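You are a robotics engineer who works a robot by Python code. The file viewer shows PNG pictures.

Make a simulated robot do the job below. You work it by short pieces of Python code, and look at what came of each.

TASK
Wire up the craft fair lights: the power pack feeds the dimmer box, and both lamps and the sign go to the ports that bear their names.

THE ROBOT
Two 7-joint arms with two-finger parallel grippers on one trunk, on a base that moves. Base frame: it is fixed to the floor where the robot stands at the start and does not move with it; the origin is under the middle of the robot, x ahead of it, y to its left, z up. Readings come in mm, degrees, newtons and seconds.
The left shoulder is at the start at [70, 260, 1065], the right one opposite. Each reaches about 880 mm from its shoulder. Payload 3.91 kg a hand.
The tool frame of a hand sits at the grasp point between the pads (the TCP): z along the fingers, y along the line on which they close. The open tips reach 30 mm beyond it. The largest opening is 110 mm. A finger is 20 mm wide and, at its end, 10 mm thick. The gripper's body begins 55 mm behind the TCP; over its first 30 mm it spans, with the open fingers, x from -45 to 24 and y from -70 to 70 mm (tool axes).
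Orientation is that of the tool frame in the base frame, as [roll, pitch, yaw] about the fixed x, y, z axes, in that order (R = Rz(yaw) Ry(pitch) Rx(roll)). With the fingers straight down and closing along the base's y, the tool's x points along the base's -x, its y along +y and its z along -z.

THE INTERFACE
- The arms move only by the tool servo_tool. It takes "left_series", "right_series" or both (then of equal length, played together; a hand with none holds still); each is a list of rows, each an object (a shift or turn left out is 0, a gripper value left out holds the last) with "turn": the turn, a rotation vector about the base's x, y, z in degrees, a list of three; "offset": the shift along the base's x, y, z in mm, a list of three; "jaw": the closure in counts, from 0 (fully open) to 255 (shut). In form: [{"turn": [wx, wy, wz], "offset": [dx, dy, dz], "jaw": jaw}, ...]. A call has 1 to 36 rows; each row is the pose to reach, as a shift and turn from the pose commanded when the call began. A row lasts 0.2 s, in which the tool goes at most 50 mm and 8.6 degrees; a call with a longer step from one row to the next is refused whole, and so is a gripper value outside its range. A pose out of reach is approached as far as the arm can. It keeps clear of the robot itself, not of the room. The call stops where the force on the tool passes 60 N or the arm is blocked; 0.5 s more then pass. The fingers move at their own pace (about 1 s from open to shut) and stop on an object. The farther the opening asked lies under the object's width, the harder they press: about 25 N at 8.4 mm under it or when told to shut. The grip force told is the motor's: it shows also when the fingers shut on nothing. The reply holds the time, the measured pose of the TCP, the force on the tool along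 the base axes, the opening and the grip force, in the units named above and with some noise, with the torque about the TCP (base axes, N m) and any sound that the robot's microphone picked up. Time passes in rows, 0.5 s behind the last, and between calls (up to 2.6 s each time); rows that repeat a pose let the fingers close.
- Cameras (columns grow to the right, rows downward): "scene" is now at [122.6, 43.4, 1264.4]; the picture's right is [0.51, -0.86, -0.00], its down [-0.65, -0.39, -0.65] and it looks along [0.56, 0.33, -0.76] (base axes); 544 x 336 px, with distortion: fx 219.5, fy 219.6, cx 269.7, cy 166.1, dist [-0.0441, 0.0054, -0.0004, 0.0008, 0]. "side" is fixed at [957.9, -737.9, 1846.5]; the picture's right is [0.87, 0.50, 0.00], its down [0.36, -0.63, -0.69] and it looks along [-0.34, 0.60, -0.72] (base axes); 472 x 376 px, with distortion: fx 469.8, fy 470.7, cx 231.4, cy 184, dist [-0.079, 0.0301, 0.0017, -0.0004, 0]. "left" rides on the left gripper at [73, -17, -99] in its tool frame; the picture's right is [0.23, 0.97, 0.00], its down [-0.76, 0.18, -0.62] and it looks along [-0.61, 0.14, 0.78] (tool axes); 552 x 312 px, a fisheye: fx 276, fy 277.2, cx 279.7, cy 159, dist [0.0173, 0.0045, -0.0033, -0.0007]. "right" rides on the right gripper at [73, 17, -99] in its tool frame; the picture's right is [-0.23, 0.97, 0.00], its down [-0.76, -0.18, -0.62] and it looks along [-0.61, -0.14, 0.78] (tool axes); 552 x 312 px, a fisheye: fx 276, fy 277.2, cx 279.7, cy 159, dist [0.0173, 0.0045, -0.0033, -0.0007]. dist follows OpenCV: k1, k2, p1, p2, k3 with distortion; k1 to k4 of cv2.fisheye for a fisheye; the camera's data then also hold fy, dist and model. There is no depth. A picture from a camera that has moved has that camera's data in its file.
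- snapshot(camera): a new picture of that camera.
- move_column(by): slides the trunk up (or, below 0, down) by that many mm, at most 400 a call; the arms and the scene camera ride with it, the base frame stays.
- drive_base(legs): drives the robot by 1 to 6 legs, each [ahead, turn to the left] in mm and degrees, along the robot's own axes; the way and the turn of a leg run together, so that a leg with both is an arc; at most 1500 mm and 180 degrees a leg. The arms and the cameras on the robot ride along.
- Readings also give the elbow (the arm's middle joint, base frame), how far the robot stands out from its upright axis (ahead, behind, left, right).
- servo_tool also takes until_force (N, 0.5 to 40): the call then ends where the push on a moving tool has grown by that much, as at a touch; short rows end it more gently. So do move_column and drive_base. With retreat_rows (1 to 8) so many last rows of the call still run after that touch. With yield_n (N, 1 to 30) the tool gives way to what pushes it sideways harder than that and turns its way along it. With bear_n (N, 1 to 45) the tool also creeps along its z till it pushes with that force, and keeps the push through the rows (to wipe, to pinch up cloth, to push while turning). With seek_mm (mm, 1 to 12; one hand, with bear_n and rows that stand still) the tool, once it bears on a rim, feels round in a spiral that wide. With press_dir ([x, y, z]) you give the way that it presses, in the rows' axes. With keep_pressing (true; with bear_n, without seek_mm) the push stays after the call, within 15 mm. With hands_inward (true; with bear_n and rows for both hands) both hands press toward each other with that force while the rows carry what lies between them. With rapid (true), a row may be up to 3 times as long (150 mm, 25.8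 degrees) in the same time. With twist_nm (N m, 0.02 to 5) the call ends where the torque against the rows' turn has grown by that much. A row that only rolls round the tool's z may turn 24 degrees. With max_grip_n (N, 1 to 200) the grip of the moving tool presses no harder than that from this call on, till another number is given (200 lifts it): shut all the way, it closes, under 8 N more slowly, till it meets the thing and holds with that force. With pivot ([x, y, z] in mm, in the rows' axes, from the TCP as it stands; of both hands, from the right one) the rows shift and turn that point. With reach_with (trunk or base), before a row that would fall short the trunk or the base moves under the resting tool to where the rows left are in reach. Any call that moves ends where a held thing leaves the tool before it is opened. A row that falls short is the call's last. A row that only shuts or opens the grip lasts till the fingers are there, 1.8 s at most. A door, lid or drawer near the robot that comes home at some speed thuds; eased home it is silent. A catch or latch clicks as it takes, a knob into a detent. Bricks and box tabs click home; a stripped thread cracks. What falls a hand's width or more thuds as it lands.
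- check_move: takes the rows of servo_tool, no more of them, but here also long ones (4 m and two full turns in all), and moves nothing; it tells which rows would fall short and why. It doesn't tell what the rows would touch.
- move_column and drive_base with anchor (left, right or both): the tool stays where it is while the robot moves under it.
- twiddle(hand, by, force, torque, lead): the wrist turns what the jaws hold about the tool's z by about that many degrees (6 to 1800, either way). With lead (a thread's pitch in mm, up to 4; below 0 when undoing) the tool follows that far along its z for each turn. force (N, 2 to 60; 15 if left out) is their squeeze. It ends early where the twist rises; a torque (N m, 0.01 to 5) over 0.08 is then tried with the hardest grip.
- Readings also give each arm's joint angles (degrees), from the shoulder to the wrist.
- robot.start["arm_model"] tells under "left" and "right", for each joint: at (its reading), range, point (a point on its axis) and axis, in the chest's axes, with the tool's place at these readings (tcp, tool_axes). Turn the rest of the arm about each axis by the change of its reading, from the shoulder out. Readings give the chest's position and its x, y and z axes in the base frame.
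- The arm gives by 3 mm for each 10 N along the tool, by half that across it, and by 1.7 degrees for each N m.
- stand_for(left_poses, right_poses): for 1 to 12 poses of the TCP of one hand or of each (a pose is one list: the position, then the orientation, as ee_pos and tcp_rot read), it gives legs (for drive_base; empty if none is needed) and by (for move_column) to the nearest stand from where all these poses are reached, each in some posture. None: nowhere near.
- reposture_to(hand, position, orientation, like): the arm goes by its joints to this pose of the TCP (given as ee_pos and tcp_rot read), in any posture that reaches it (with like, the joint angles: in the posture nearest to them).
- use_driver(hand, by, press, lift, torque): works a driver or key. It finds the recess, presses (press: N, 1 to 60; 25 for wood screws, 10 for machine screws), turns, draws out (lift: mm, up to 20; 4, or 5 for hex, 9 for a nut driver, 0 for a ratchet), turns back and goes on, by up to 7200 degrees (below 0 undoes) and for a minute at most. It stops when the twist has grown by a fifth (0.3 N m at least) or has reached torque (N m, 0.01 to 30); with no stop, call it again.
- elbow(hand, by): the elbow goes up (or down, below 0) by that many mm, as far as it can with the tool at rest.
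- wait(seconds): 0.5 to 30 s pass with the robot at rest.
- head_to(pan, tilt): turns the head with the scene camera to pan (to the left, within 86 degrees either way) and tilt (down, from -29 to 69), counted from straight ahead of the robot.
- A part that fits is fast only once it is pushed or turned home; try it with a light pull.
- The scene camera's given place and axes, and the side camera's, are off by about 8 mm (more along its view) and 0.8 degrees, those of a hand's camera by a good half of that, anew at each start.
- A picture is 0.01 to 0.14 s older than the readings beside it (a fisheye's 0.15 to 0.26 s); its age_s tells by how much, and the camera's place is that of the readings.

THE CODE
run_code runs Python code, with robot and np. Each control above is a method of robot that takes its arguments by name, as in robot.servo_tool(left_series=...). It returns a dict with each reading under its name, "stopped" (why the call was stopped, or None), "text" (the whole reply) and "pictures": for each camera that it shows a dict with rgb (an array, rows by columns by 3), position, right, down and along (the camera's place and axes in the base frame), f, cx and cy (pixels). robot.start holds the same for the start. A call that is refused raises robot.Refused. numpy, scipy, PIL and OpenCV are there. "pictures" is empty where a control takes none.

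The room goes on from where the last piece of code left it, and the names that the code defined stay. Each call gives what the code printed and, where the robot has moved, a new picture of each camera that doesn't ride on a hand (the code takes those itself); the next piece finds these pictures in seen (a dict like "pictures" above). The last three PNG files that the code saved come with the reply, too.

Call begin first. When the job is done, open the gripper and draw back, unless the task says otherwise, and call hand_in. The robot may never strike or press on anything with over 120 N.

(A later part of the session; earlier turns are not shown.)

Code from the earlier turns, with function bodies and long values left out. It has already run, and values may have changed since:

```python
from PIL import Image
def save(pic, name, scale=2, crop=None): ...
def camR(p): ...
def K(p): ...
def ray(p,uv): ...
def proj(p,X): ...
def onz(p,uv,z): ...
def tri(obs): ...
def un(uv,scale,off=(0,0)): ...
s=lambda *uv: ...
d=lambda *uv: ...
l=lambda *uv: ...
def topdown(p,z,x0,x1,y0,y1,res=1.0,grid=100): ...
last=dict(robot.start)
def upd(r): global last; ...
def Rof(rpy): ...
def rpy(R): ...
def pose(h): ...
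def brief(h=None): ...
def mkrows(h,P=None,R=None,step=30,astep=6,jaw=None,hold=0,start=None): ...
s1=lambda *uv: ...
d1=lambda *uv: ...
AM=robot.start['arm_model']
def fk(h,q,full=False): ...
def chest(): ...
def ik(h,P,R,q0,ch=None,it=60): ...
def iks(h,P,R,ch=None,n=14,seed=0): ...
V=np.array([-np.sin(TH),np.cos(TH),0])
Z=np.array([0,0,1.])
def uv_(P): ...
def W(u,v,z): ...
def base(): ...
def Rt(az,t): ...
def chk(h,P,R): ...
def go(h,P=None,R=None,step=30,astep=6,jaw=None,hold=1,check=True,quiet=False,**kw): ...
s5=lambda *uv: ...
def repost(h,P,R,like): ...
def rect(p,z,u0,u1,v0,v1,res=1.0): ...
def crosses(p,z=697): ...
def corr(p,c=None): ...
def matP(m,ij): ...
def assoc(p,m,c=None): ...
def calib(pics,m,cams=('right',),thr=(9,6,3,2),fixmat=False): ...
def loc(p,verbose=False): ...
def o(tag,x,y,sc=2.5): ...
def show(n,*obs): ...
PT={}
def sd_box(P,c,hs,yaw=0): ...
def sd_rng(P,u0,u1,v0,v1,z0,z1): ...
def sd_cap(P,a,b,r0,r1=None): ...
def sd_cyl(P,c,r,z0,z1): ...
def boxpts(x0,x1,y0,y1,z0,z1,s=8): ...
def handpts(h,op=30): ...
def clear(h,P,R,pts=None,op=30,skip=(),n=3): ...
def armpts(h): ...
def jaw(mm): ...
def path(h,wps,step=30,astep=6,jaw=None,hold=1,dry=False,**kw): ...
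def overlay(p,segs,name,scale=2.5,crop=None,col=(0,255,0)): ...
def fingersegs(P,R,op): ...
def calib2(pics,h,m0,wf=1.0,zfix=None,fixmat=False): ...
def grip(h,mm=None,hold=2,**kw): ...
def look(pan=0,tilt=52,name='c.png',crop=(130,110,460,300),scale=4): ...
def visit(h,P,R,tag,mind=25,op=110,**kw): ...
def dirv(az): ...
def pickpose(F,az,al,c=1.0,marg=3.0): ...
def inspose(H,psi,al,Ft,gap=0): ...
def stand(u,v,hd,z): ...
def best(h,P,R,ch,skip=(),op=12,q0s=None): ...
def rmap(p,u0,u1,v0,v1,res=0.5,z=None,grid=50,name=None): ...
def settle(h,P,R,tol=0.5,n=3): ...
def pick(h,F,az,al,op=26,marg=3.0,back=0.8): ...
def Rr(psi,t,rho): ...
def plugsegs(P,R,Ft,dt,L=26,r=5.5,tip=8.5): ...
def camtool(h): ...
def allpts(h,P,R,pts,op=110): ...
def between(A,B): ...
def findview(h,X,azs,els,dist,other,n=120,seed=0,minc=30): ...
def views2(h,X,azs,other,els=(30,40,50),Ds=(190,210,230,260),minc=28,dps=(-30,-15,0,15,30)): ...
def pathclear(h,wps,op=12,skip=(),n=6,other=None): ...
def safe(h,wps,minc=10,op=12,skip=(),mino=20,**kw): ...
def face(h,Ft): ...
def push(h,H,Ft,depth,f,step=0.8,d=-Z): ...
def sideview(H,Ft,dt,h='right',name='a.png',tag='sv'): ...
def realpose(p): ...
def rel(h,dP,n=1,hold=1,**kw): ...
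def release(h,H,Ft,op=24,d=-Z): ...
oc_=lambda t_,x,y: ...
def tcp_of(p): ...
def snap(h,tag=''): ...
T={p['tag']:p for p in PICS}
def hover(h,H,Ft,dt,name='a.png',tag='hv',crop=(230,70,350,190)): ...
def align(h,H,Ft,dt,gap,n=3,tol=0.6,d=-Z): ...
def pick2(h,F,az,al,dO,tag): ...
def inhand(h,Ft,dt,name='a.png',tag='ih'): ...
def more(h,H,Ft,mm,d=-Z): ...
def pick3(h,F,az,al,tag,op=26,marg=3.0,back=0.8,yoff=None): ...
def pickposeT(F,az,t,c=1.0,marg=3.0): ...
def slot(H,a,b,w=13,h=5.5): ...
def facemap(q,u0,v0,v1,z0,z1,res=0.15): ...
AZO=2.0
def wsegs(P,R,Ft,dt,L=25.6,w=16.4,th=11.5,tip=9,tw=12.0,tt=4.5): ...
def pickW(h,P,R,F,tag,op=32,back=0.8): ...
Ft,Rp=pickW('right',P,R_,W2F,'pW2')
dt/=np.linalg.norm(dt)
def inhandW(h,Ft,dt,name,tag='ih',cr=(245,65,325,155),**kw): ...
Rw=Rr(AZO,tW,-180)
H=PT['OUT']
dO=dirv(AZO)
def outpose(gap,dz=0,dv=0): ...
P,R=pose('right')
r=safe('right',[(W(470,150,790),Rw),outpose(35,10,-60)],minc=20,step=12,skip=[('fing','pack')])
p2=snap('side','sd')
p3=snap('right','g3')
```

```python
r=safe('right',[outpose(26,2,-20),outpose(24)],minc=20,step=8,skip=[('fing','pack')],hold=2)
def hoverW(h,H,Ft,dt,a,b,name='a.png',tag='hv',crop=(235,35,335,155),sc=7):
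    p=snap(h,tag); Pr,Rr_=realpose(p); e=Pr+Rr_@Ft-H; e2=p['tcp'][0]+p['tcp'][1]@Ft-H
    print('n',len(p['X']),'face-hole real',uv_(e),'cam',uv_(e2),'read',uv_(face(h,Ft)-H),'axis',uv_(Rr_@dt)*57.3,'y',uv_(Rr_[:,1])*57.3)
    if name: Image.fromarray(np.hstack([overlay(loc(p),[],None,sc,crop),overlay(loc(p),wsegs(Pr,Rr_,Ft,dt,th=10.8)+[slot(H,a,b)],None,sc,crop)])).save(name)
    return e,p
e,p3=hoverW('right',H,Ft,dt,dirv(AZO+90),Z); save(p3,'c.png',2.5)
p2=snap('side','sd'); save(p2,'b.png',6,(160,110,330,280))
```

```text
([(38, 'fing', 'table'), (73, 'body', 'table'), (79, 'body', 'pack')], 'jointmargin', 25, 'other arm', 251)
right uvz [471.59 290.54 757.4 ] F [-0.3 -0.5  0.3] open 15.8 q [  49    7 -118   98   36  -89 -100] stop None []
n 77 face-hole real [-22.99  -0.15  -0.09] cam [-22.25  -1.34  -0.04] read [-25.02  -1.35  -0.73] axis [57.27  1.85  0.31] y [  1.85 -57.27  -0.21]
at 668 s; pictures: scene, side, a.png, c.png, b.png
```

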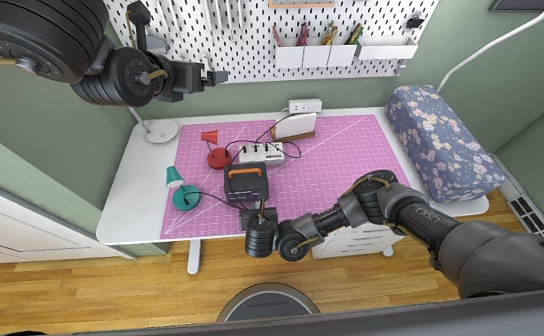

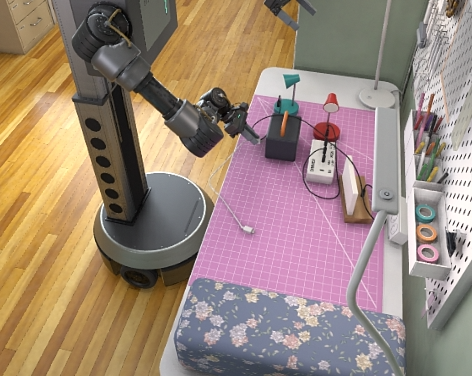

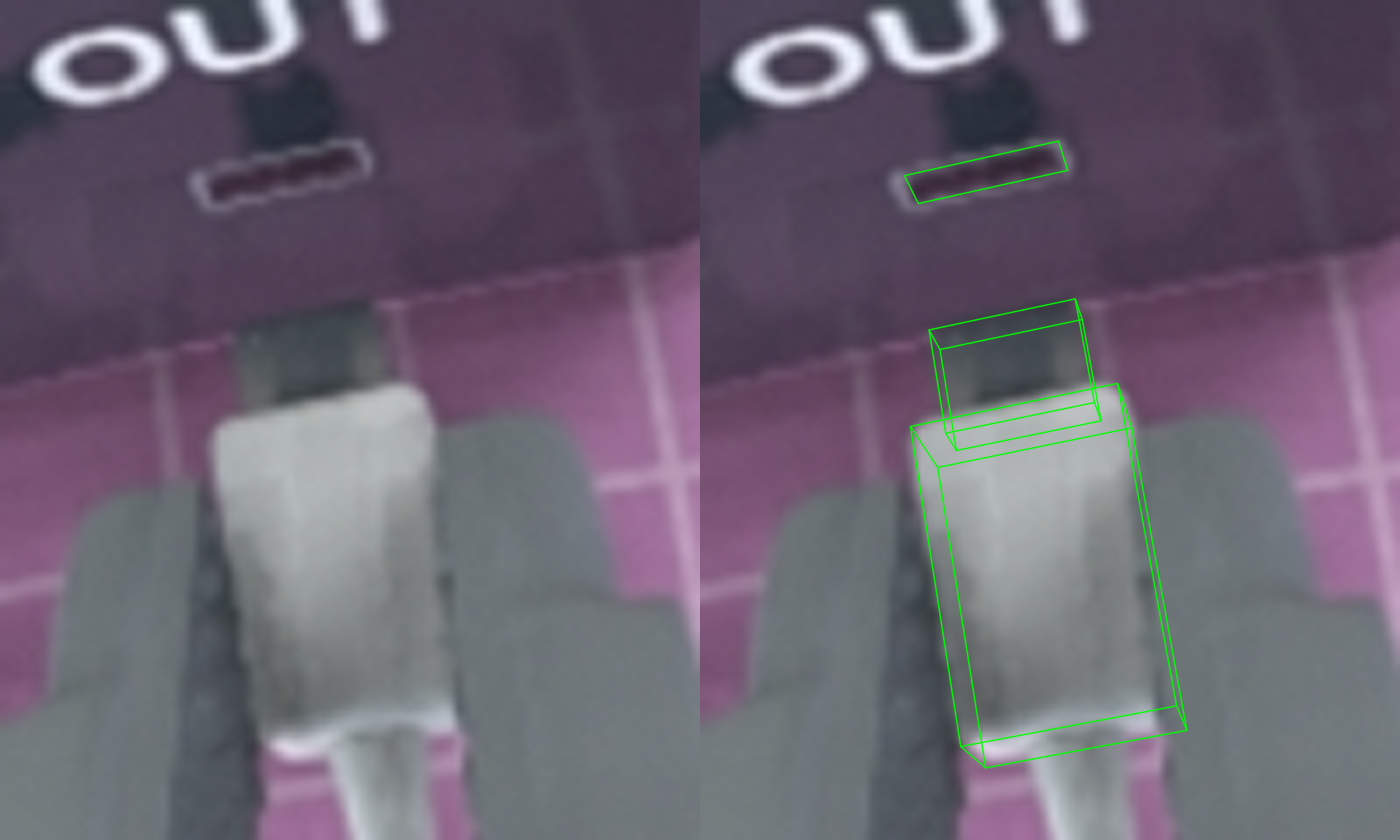

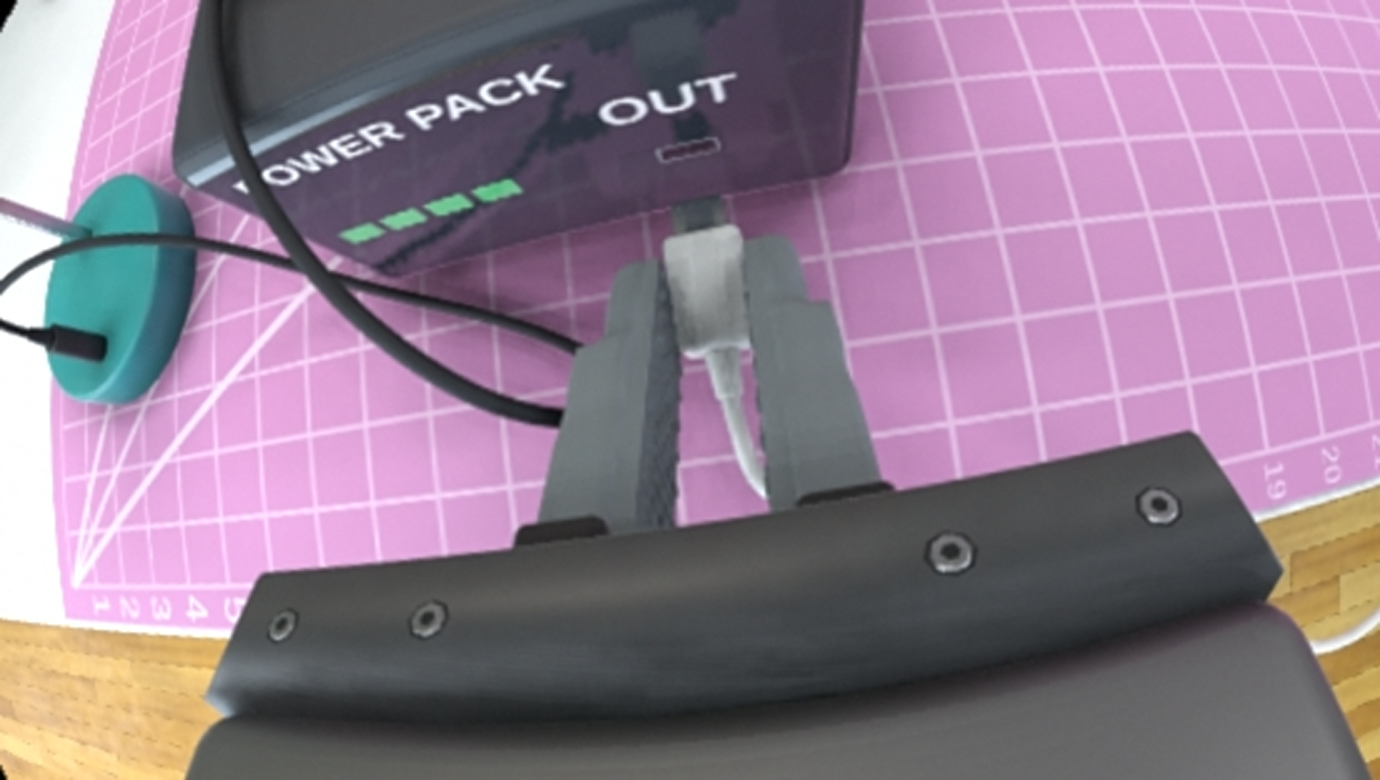

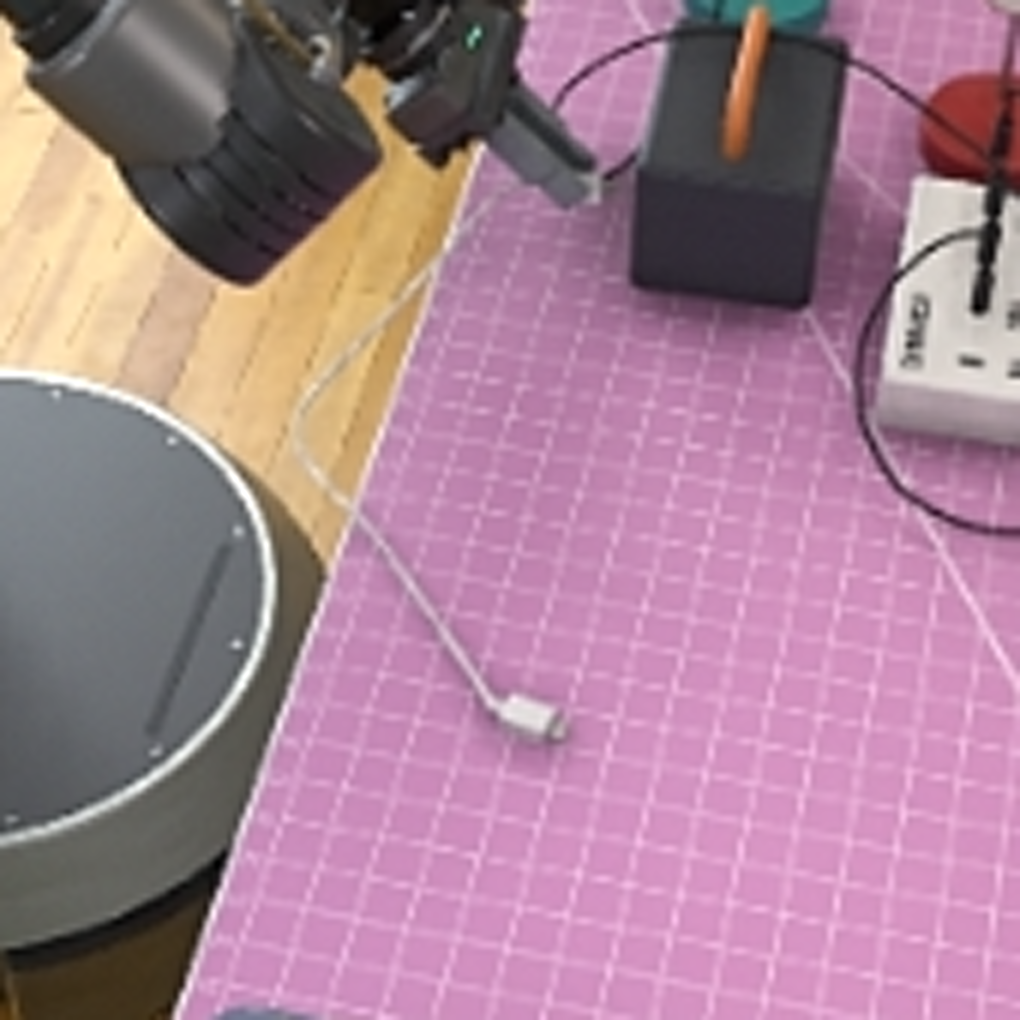

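```python
H=W(529.75,293.0,734.1)
e=align('right',H,Ft,dt,12.0,n=5,tol=0.5,d=dO)
e,p3=hoverW('right',H,Ft,dt,dirv(AZO+90),Z)
r=push('right',H,Ft,1.0,4,d=dO)
e,p3=hoverW('right',H,Ft,dt,dirv(AZO+90),Z,'b.png')
```

```text
n 80 face-hole real [-22.84  -0.56   0.11] cam [-22.1   -1.74   0.16] read [-24.87  -1.75  -0.53] axis [57.27  1.85  0.31]
n 84 face-hole real [-11.28  -0.6   -0.04] cam [-10.59  -1.73  -0.59] read [-12.26  -1.19   0.47] axis [57.27  1.88  0.35]
n 85 face-hole real [-11.86  -0.34   0.11] cam [-10.46  -1.65  -0.48] read [-12.26  -1.19   0.47] axis [57.27  1.89  0.35] y [  1.89 -57.27  -0.22]
gap 7.15 lat [ 0.02 -0.49 -0.96] F [-0.4   0.42 -0.4 ] T [0.02, -0.01, -0.01] open 15.8 stop stopped in row 9 (right hand): the force on the tool changed
n 81 face-hole real [-7.17 -0.63 -0.69] cam [-7.67 -2.78 -0.46] read [-7.13 -0.74 -0.96] axis [57.27  1.97 -0.09] y [  1.97 -57.27  -0.17]
at 672 s; pictures: scene, side, a.png, b.png
```

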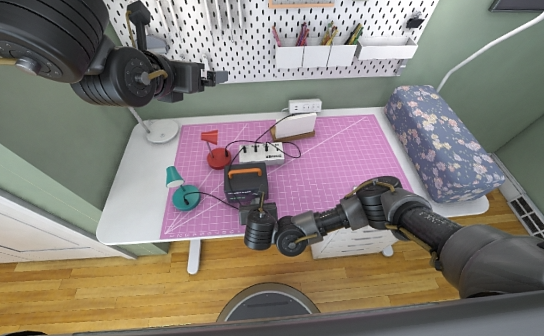

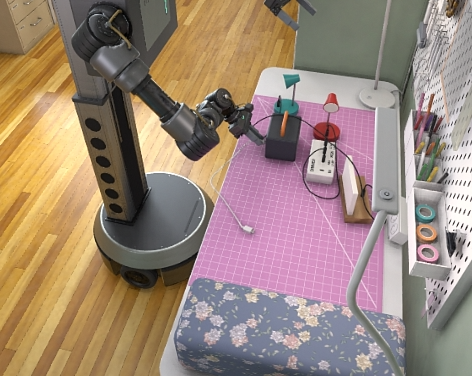

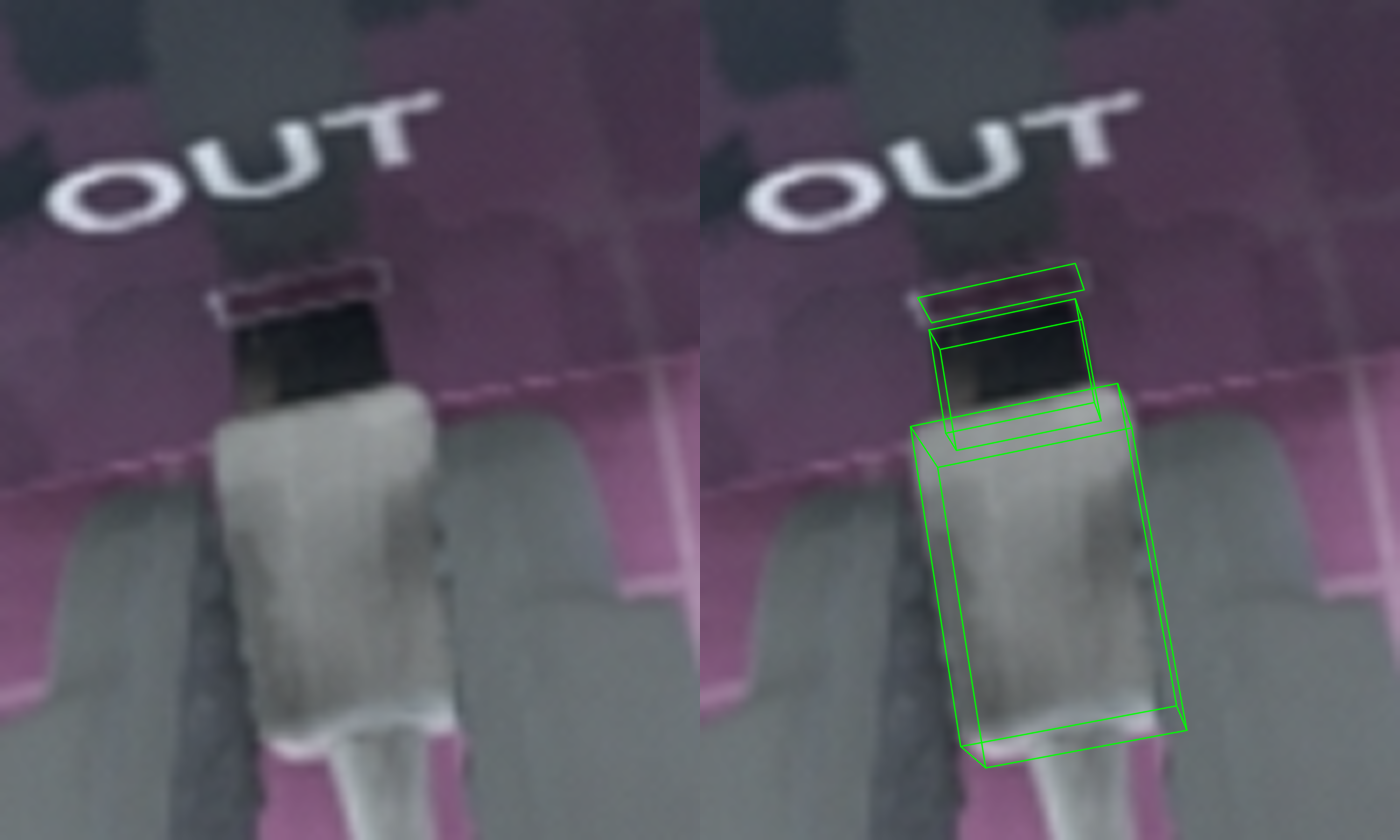

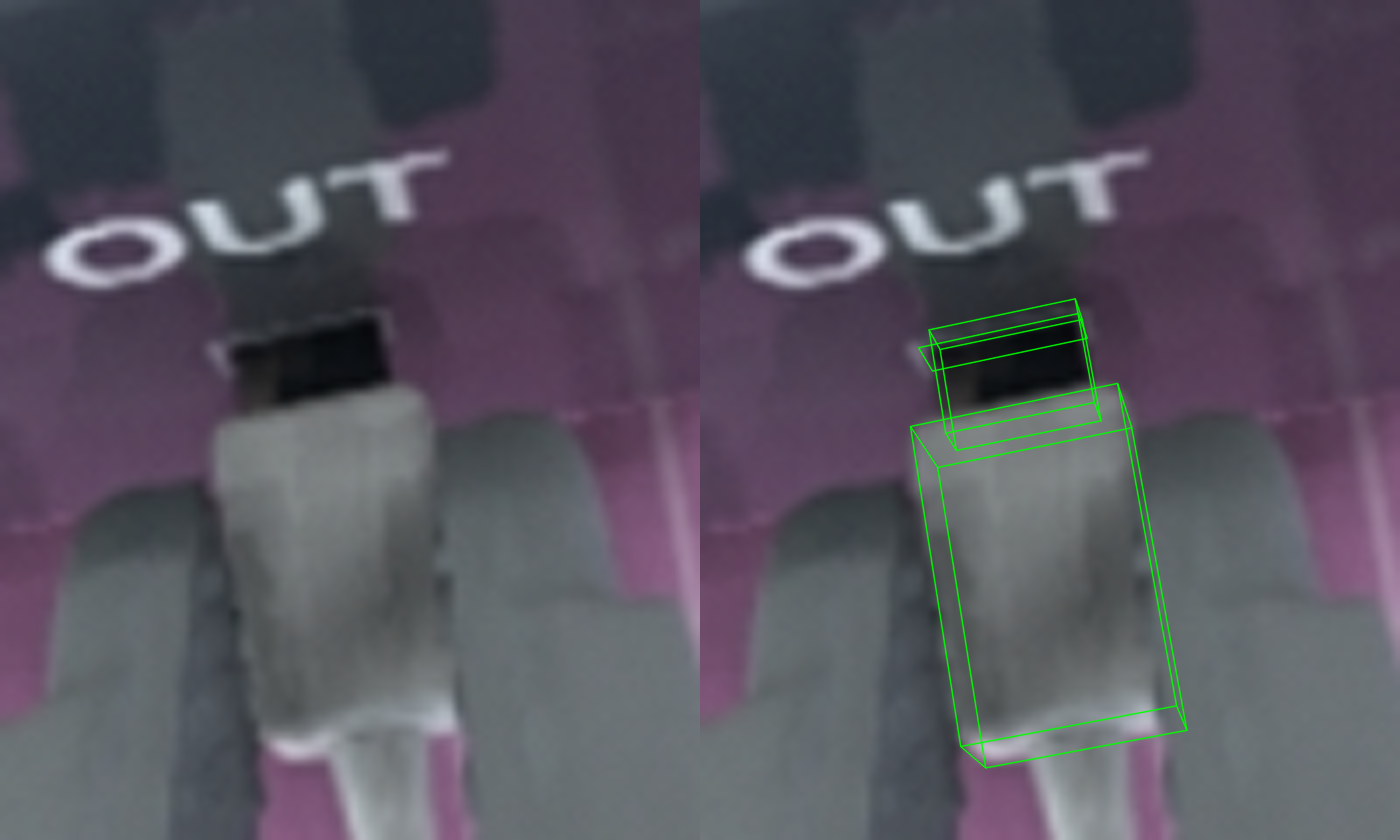

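```python
rel('right',0.3*V+0.2*Z,n=1,hold=1)
r=push('right',H,Ft,0.5,8,step=0.6,d=dO)
e,p3=hoverW('right',H,Ft,dt,dirv(AZO+90),Z,'b.png')
```

```text
gap 4.42 lat [-0.02  0.44 -1.46] F [-0.79 -1.34 -0.2 ] T [-0.02, 0.05, -0.05] open 15.8 stop stopped in row 13 (right hand): the force on the tool change
n 79 face-hole real [-4.38 -0.18 -0.64] cam [-4.25 -0.46 -0.14] read [-4.43  0.29 -1.46] axis [57.26  2.02 -0.21] y [  2.02 -57.26  -0.01]
at 676 s; pictures: scene, side, b.png
```

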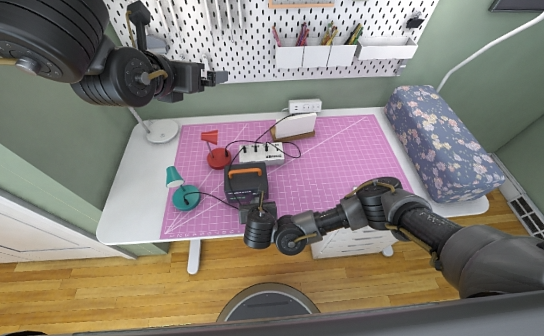

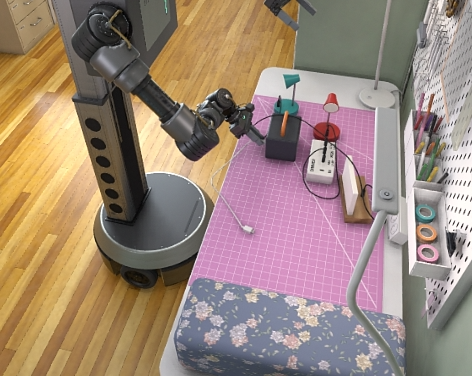

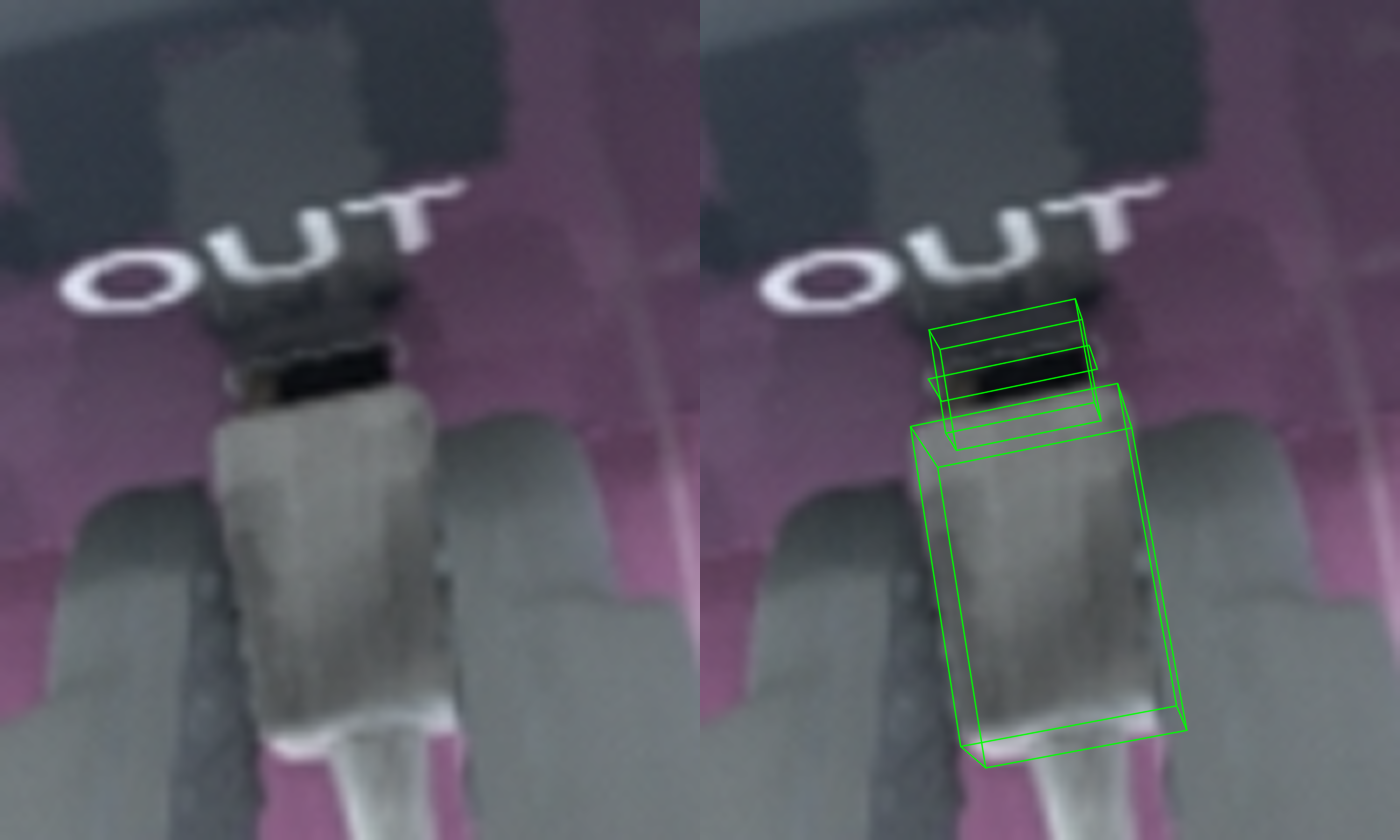

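```python
r=push('right',H,Ft,3.0,15,step=0.6,d=dO)
e,p3=hoverW('right',H,Ft,dt,dirv(AZO+90),Z,'b.png')
```

```text
gap 3.64 lat [ 0.04 -1.15  0.39] F [-10.89  -3.72  -2.5 ] T [-0.2, 0.31, -0.15] open 15.8 stop 
n 78 face-hole real [-2.25 -0.89 -0.52] cam [-1.6  -1.67 -0.63] read [-3.6  -1.27  0.39] axis [57.26  1.97 -0.7 ] y [  1.98 -57.27   0.17]
at 679 s; pictures: scene, side, b.png
```

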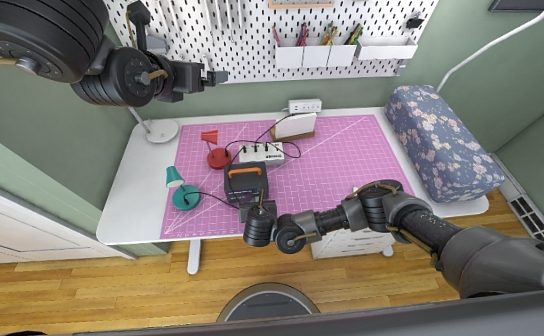

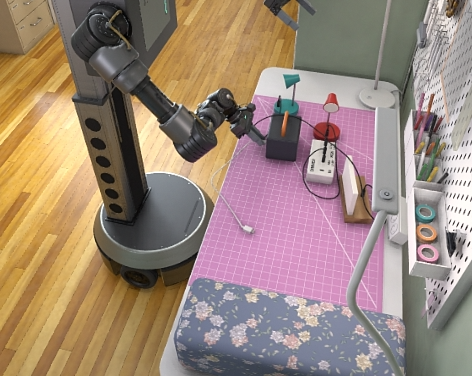

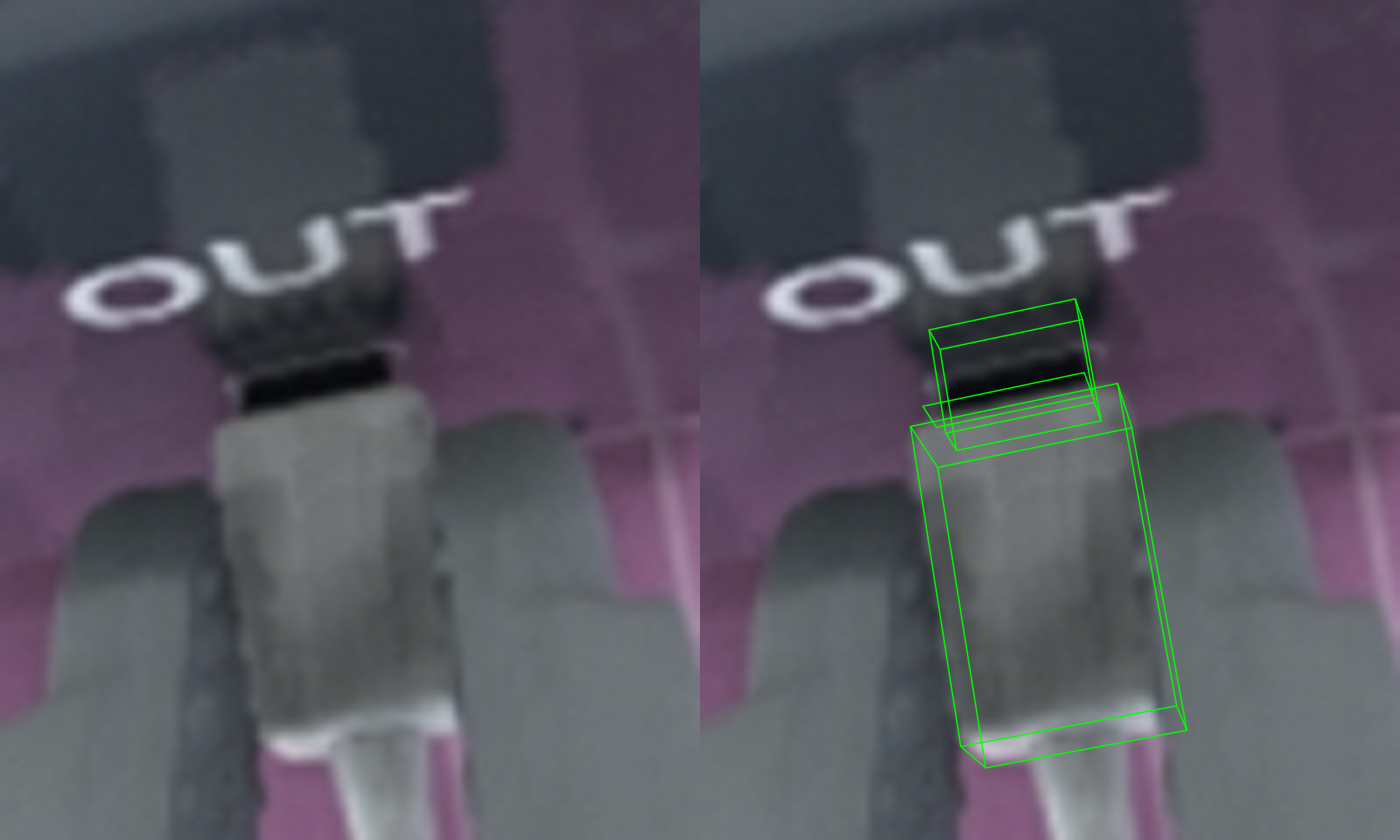

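```python
r=rel('right',-2.6*dO+0.3*V,n=3,hold=3); print(uv_(r['right_mean force']))
print(np.round(last['left_joint angles']),uv_(pose('left')[0]),last['left_opening'])
for psi in [-60,-40,-20,0]:
  for t in [5,15]:
    RL=Rr(psi,t,180); PL=W(613,305,795)-RL@np.array([0,0,30.])+2*Z
    q_,e,m,pts=ik('left',PL,RL,np.array(last['left_joint angles']),it=80)
    print(psi,t,q_.round(),round(e),round(m),clear('left',PL,RL,pts,op=12,skip=[('fing','pack')]),round(between(allpts('left',PL,RL,pts,12),allpts('right',*pose('right'),armpts('right'),30))))
```

```text
[-6.26 -4.52 -2.51]
[ 123.   27. -109.  132.  -63.  -41.   -6.] [ 590.02  399.87 1179.2 ] 110.0
-60 5 [  81.    0. -107.   63.  -66.   -1.  -86.] 0 18 [(-9, 'fing', 'handle'), (47, 'body', 'handle'), (73, 'wrist', 'handle')] 33
-60 15 [ 76.   9. -99.  75. -60. -11. -88.] 0 24 [(-11, 'fing', 'handle'), (37, 'body', 'handle'), (68, 'wrist', 'handle')] 33
-40 5 [  80.    0. -106.   64.  -67.   -4.  -65.] 0 17 [(-8, 'fing', 'handle'), (47, 'body', 'handle'), (73, 'wrist', 'handle')] 28
-40 15 [ 76.   8. -99.  77. -62. -17. -65.] 0 22 [(-11, 'fing', 'handle'), (37, 'body', 'handle'), (68, 'wrist', 'handle')] 14
-20 5 [  81.   -1. -107.   64.  -68.   -5.  -44.] 0 16 [(-4, 'fing', 'handle'), (47, 'body', 'handle'), (73, 'wrist', 'handle')] 43
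-20 15 [  77.    6. -102.   77.  -65.  -21.  -41.] 0 19 [(-7, 'fing', 'handle'), (37, 'body', 'handle'), (68, 'wrist', 'handle')] 20
0 5 [  81.   -2. -108.   63.  -69.   -5.  -24.] 0 15 [(3, 'fing', 'handle'), (48, 'body', 'handle'), (73, 'wrist', 'handle')] 54
0 15 [  79.    1. -105.   74.  -68.  -21.  -18.] 0 16 [(-2, 'fing', 'handle'), (42, 'body', 'handle'), (68, 'wrist', 'handle')] 28
at 680 s; pictures: scene, side
```

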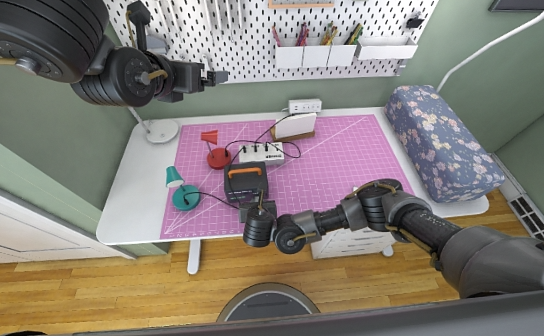

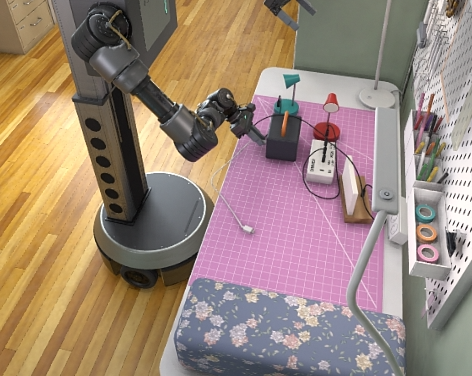

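```python
def unload(h,target=np.zeros(3),n=3,k=0.22):
    for i in range(n):
        r=upd(robot.wait(seconds=0.5)); f=np.array(r[h+'_mean force'])-target; print('F',uv_(r[h+'_mean force']))
        if np.linalg.norm(f)<1.2: break
        rel(h,np.clip(k*f,-2,2),n=2,hold=1)
unload('right',-1.0*dO)
for a,b in [((383,55),(320,68)),((622,18),(620,2))]:
    X,res=tri([(loc(T['o1']),un(a,2.5)),(loc(T['o2']),un(b,2.5))]); print('post',uv_(X),res)
for psi in [-90,-75]:
  for t in [15,25,35]:
   for u in [620,626]:
    RL=Rr(psi,t,180); PL=W(u,305,795)-RL@np.array([-10,0,30.])
    q_,e,m,pts=ik('left',PL,RL,np.array([80,10,-100,75,-60,-10,-110.]),it=80)
    print(psi,t,u,q_.round(),round(e),round(m),clear('left',PL,RL,pts,op=12,skip=[('fing','pack')]),round(between(allpts('left',PL,RL,pts,12),allpts('right',*pose('right'),armpts('right'),30))))
```

```text
F [-5.72 -4.43 -2.25]
F [-3.61 -3.03  0.02]
F [-0.68 -0.79  0.15]
post [575.76 373.95 795.22] [0.6, 0.6]
post [582.94 278.06 791.79] [0.7, 0.7]
-90 15 620 [  80.    5. -106.   64.  -57.    6. -120.] 0 27 [(2, 'fing', 'handle'), (37, 'body', 'handle'), (68, 'body', 'redshade')] 50
-90 15 626 [  80.    4. -107.   62.  -57.    7. -120.] 0 27 [(8, 'fing', 'handle'), (37, 'body', 'handle'), (65, 'body', 'redshade')] 56
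-90 25 620 [  77.   12. -103.   68.  -50.    7. -123.] 0 34 [(2, 'fing', 'handle'), (26, 'body', 'handle'), (55, 'body', 'redshade')] 53
-90 25 626 [  77.   11. -103.   67.  -50.    9. -124.] 0 34 [(8, 'fing', 'handle'), (26, 'body', 'handle'), (52, 'body', 'redshade')] 59
-90 35 620 [  74.   17. -101.   70.  -42.   12. -126.] 0 40 [(2, 'fing', 'handle'), (14, 'body', 'handle'), (41, 'body', 'redshade')] 60
-90 35 626 [  74.   16. -102.   69.  -42.   13. -127.] 0 39 [(8, 'fing', 'handle'), (14, 'body', 'handle'), (37, 'body', 'redshade')] 65
-75 15 620 [  78.    7. -101.   67.  -59.   -3. -105.] 0 25 [(0, 'fing', 'handle'), (37, 'body', 'handle'), (66, 'body', 'redshade')] 49
-75 15 626 [  78.    6. -102.   66.  -59.   -2. -106.] 0 25 [(6, 'fing', 'handle'), (37, 'body', 'handle'), (62, 'body', 'redshade')] 55
-75 25 620 [  73.   14.  -96.   74.  -52.   -5. -110.] 0 32 [(-2, 'fing', 'handle'), (26, 'body', 'handle'), (58, 'body', 'redshade')] 49
-75 25 626 [  74.   14.  -96.   73.  -52.   -4. -111.] 0 32 [(4, 'fing', 'handle'), (26, 'body', 'handle'), (53, 'body', 'redshade')] 55
-75 35 620 [  69.   21.  -92.   79.  -43.   -4. -115.] 0 41 [(-3, 'fing', 'handle'), (14, 'body', 'handle'), (49, 'wrist', 'handle')] 49
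-75 35 626 [  69.   20.  -93.   77.  -43.   -3. -116.] 0 41 [(2, 'fing', 'handle'), (14, 'body', 'handle'), (47, 'body', 'redshade')] 55
at 683 s; pictures: scene, side
```

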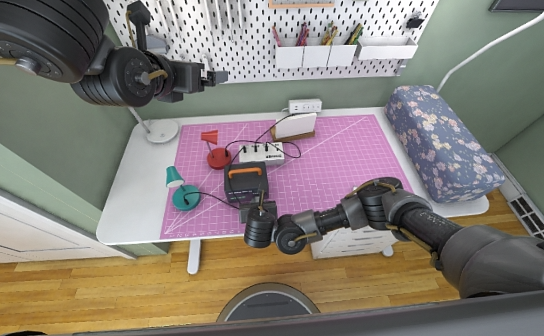

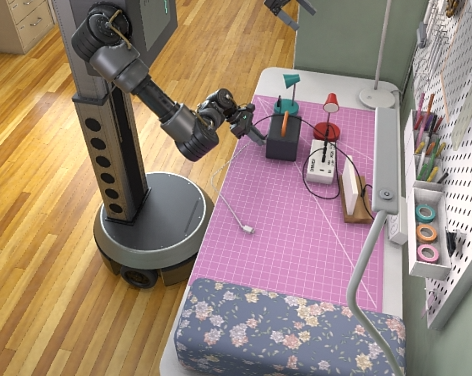

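```python
RL=Rr(-80,20,180)
wps=[(W(640,380,1090),Rr(-45,45,180)),(W(640,330,980),RL),(W(622,318,895),RL)]
r=safe('left',wps,minc=20,op=110,step=20,mino=35,jaw=255)
pl=snap('left','lp'); save(pl,'c.png',2.5); rmap(loc(pl),500,700,220,420,0.2,795,grid=20,name='a.png'); print(len(pl['X']))
```

```text
([(33, 'fing', 'handle'), (68, 'fing', 'pack'), (92, 'elbow', 'lwall'), (93, 'fing', 'redshade')], 'jointmargin', 14, 'other arm', 54)
left uvz [621.87 319.01 894.2 ] F [0.1 0.1 0.5] open 0.0 q [  94   11 -120   81  -41   11  -95] stop None []
101
at 687 s; pictures: scene, side, c.png, a.png
```

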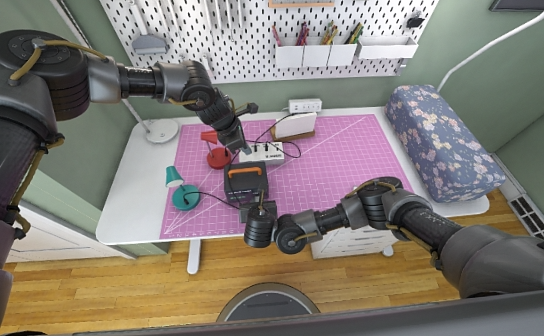

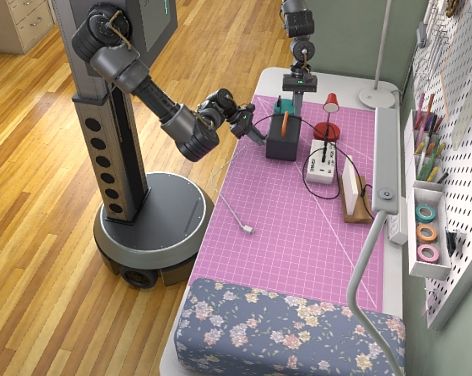

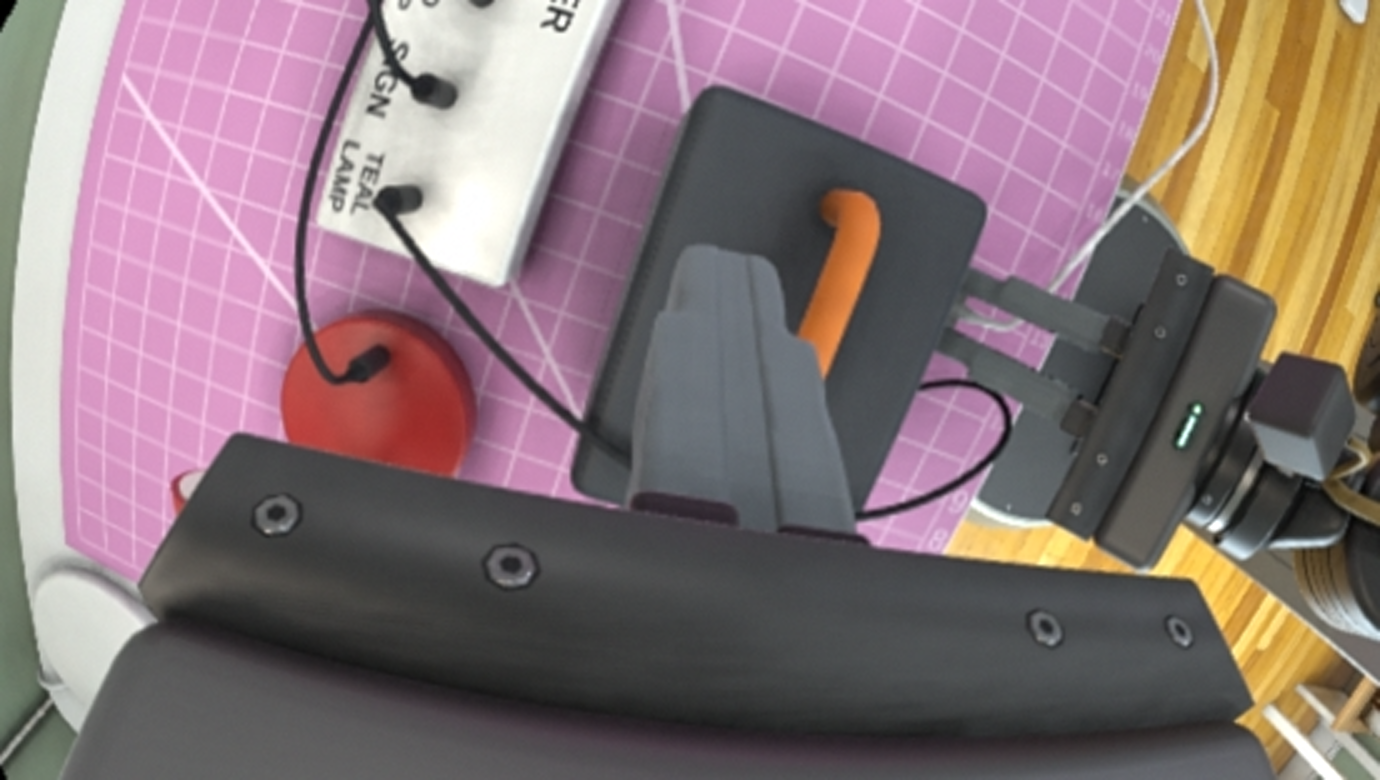

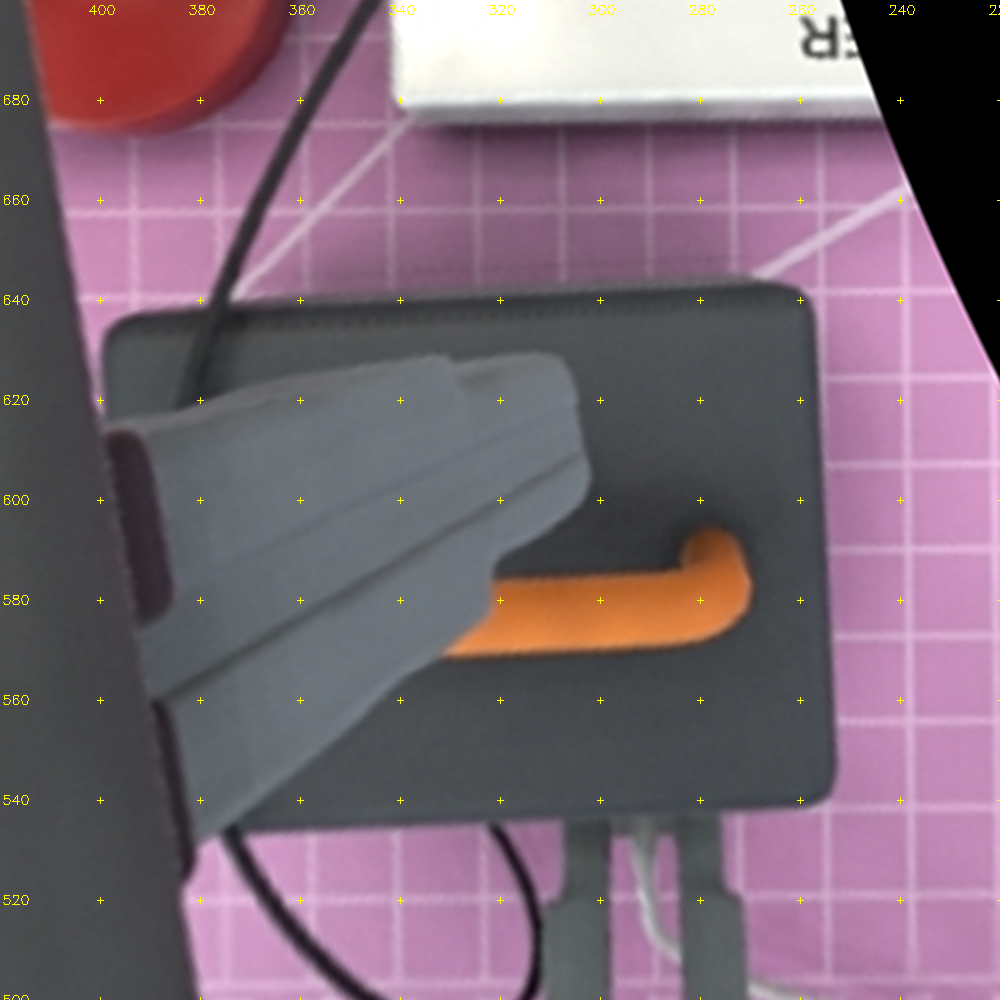

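```python
RL=Rr(-87,12,180); PL=W(620,305,795)-RL@np.array([-10,0,30.])
r=safe('left',[(PL+45*Z,RL)],minc=2,op=12,step=15,mino=35,skip=[('fing','pack')],hold=2)
pl=snap('left','lp'); Pr,Rr_=realpose(pl); c=PL+45*Z-Pr; print(uv_(c),len(pl['X']))
r=path('left',[(pose('left')[0]+c-35*Z,RL)],step=5,until_force=3)
r=upd(robot.servo_tool(left_series=mkrows('left',pose('left')[0]-20*Z,None,step=1.0),until_force=3)); print(r['stopped'],uv_(pose('left')[0]-PL),r['left_force'])
r=upd(robot.servo_tool(left_series=[{'offset':[0,0,0]}]*10,bear_n=22,press_dir=[0,0,-1],keep_pressing=True)); print(r['text'])
pl=snap('left','lp'); save(pl,'c.png',2.5)
```

```text
([(12, 'fing', 'handle'), (85, 'body', 'handle'), (93, 'body', 'redshade')], 'jointmargin', 23, 'other arm', 56)
left uvz [620.2  301.01 873.1 ] F [-0.1  1.  -0.4] open 0.0 q [  94    1 -125   72  -46   16 -100] stop None []
[-0.52  1.73 -1.53] 90
left uvz [620.13 302.27 836.6 ] F [0.7 0.  0.4] open 0.0 q [  90    0 -126   69  -44   15 -102] stop None []
stopped in row 15 (left hand): the force on the tool changed by as much as was asked; the commanded pose now lies on the row's line, as far along as the tool got [ 0.1   0.98 -2.02] [-0.7, -0.5, 1.3]
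time: 695.6
left_ee_pos: [517.0, 457.4, 824.3]
left_tcp_rot: [179.7, -12.1, -71.6]
left_force: [-4.1, 2.9, 23.1]
left_mean force: [-3.05, 1.45, 19.78]
left_still pressing with: 22
left_ft_torque: [0.14, 0.14, -0.03]
left_opening: 0.0
left_finger_force: 18.1
left_joint angles: [88.2, -0.4, -126.9, 66.5, -42.9, 15.5, -103.1]
left_elbow: [327.1, 624.0, 1210.7]
right_ee_pos: [397.3, 412.3, 758.4]
right_tcp_rot: [180.0, -45.1, 17.5]
right_force: [3.0, 0.5, -2.5]
right_mean force: [2.58, 0.77, -1.67]
right_ft_torque: [-0.04, 0.06, 0.01]
right_opening: 15.8
right_finger_force: 24.6
right_joint angles: [45.8, 8.3, -109.6, 95.5, 32.0, -85.5, -103.8]
right_elbow: [360.5, 94.0, 966.8]
left joints allow a turn about the tool's z of: [80.0, -310.0]
trunk travel left (down, up): [-748.0, 192.0]
robot x, y, heading: [-40.5, 277.5, 15.7]
stands out: [640.0, 284.0, 329.0, 351.0]
chest position: [-40.6, 278.4, 1237.0]
chest axes: [[0.9625, 0.2712, 0.0018], [-0.2712, 0.9625, -0.0004], [-0.0019, -0.0001, 1.0]]
head pan, tilt: [-4.9, 54.9]
at 696 s; pictures: scene, side, c.png
```

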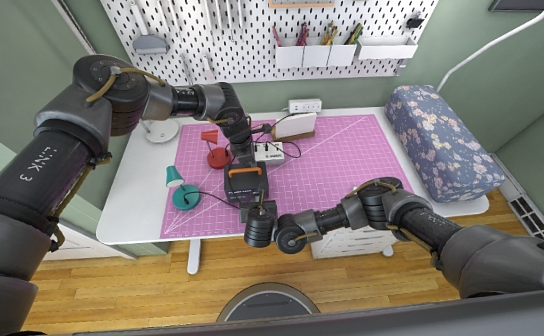

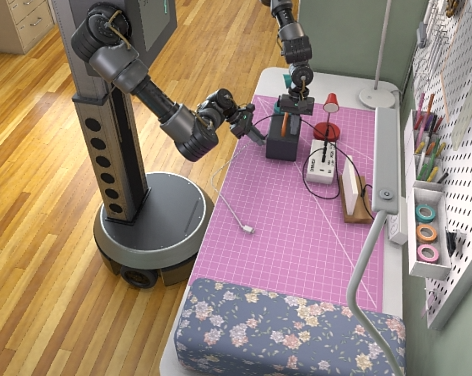

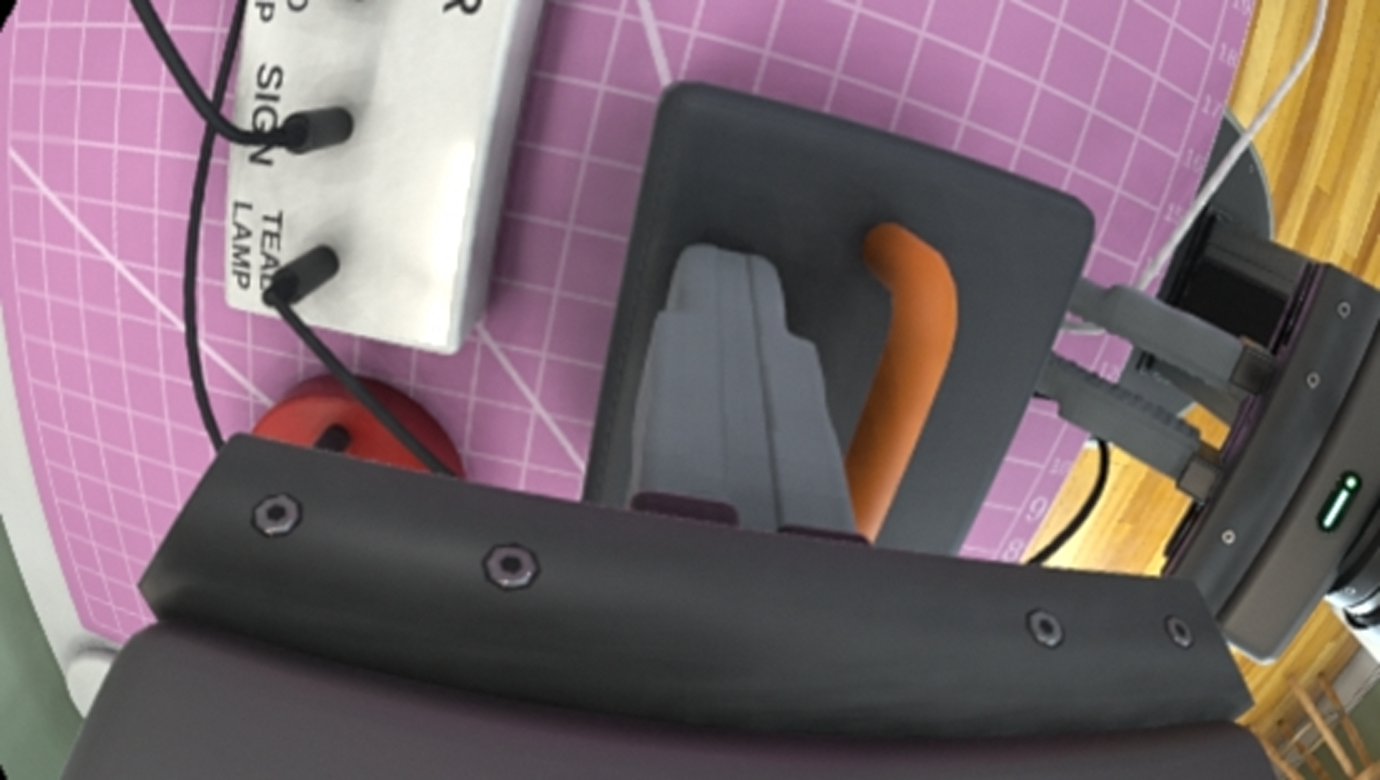

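```python
H=W(531.6,292.3,734.0); dO=dirv(2.4)
e,p3=hoverW('right',H,Ft,dt,dirv(92.4),Z,'a.png')
r=push('right',H,Ft,5.0,20,step=0.6,d=dO); print(uv_(r['left_force']))
e,p3=hoverW('right',H,Ft,dt,dirv(92.4),Z,'b.png')
```

```text
n 73 face-hole real [-3.98 -0.18 -0.54] cam [-3.98 -0.53 -0.62] read [-5.4  -0.56  0.4 ] axis [57.26  2.03  0.08] y [  2.03 -57.26   0.02]
gap 0.16 lat [-0.03  0.64  0.19] F [-10.53  -2.79  -2.4 ] T [-0.16, 0.3, -0.02] open 15.8 stop 
['heard: snap']
[-0.77  3.22 21.6 ]
n 77 face-hole real [-0.28 -0.   -0.39] cam [ 0.57 -2.09 -0.61] read [-0.18  0.63  0.19] axis [57.26  2.07 -0.53] y [  2.07 -57.26   0.17]
at 700 s; pictures: scene, side, a.png, b.png
```

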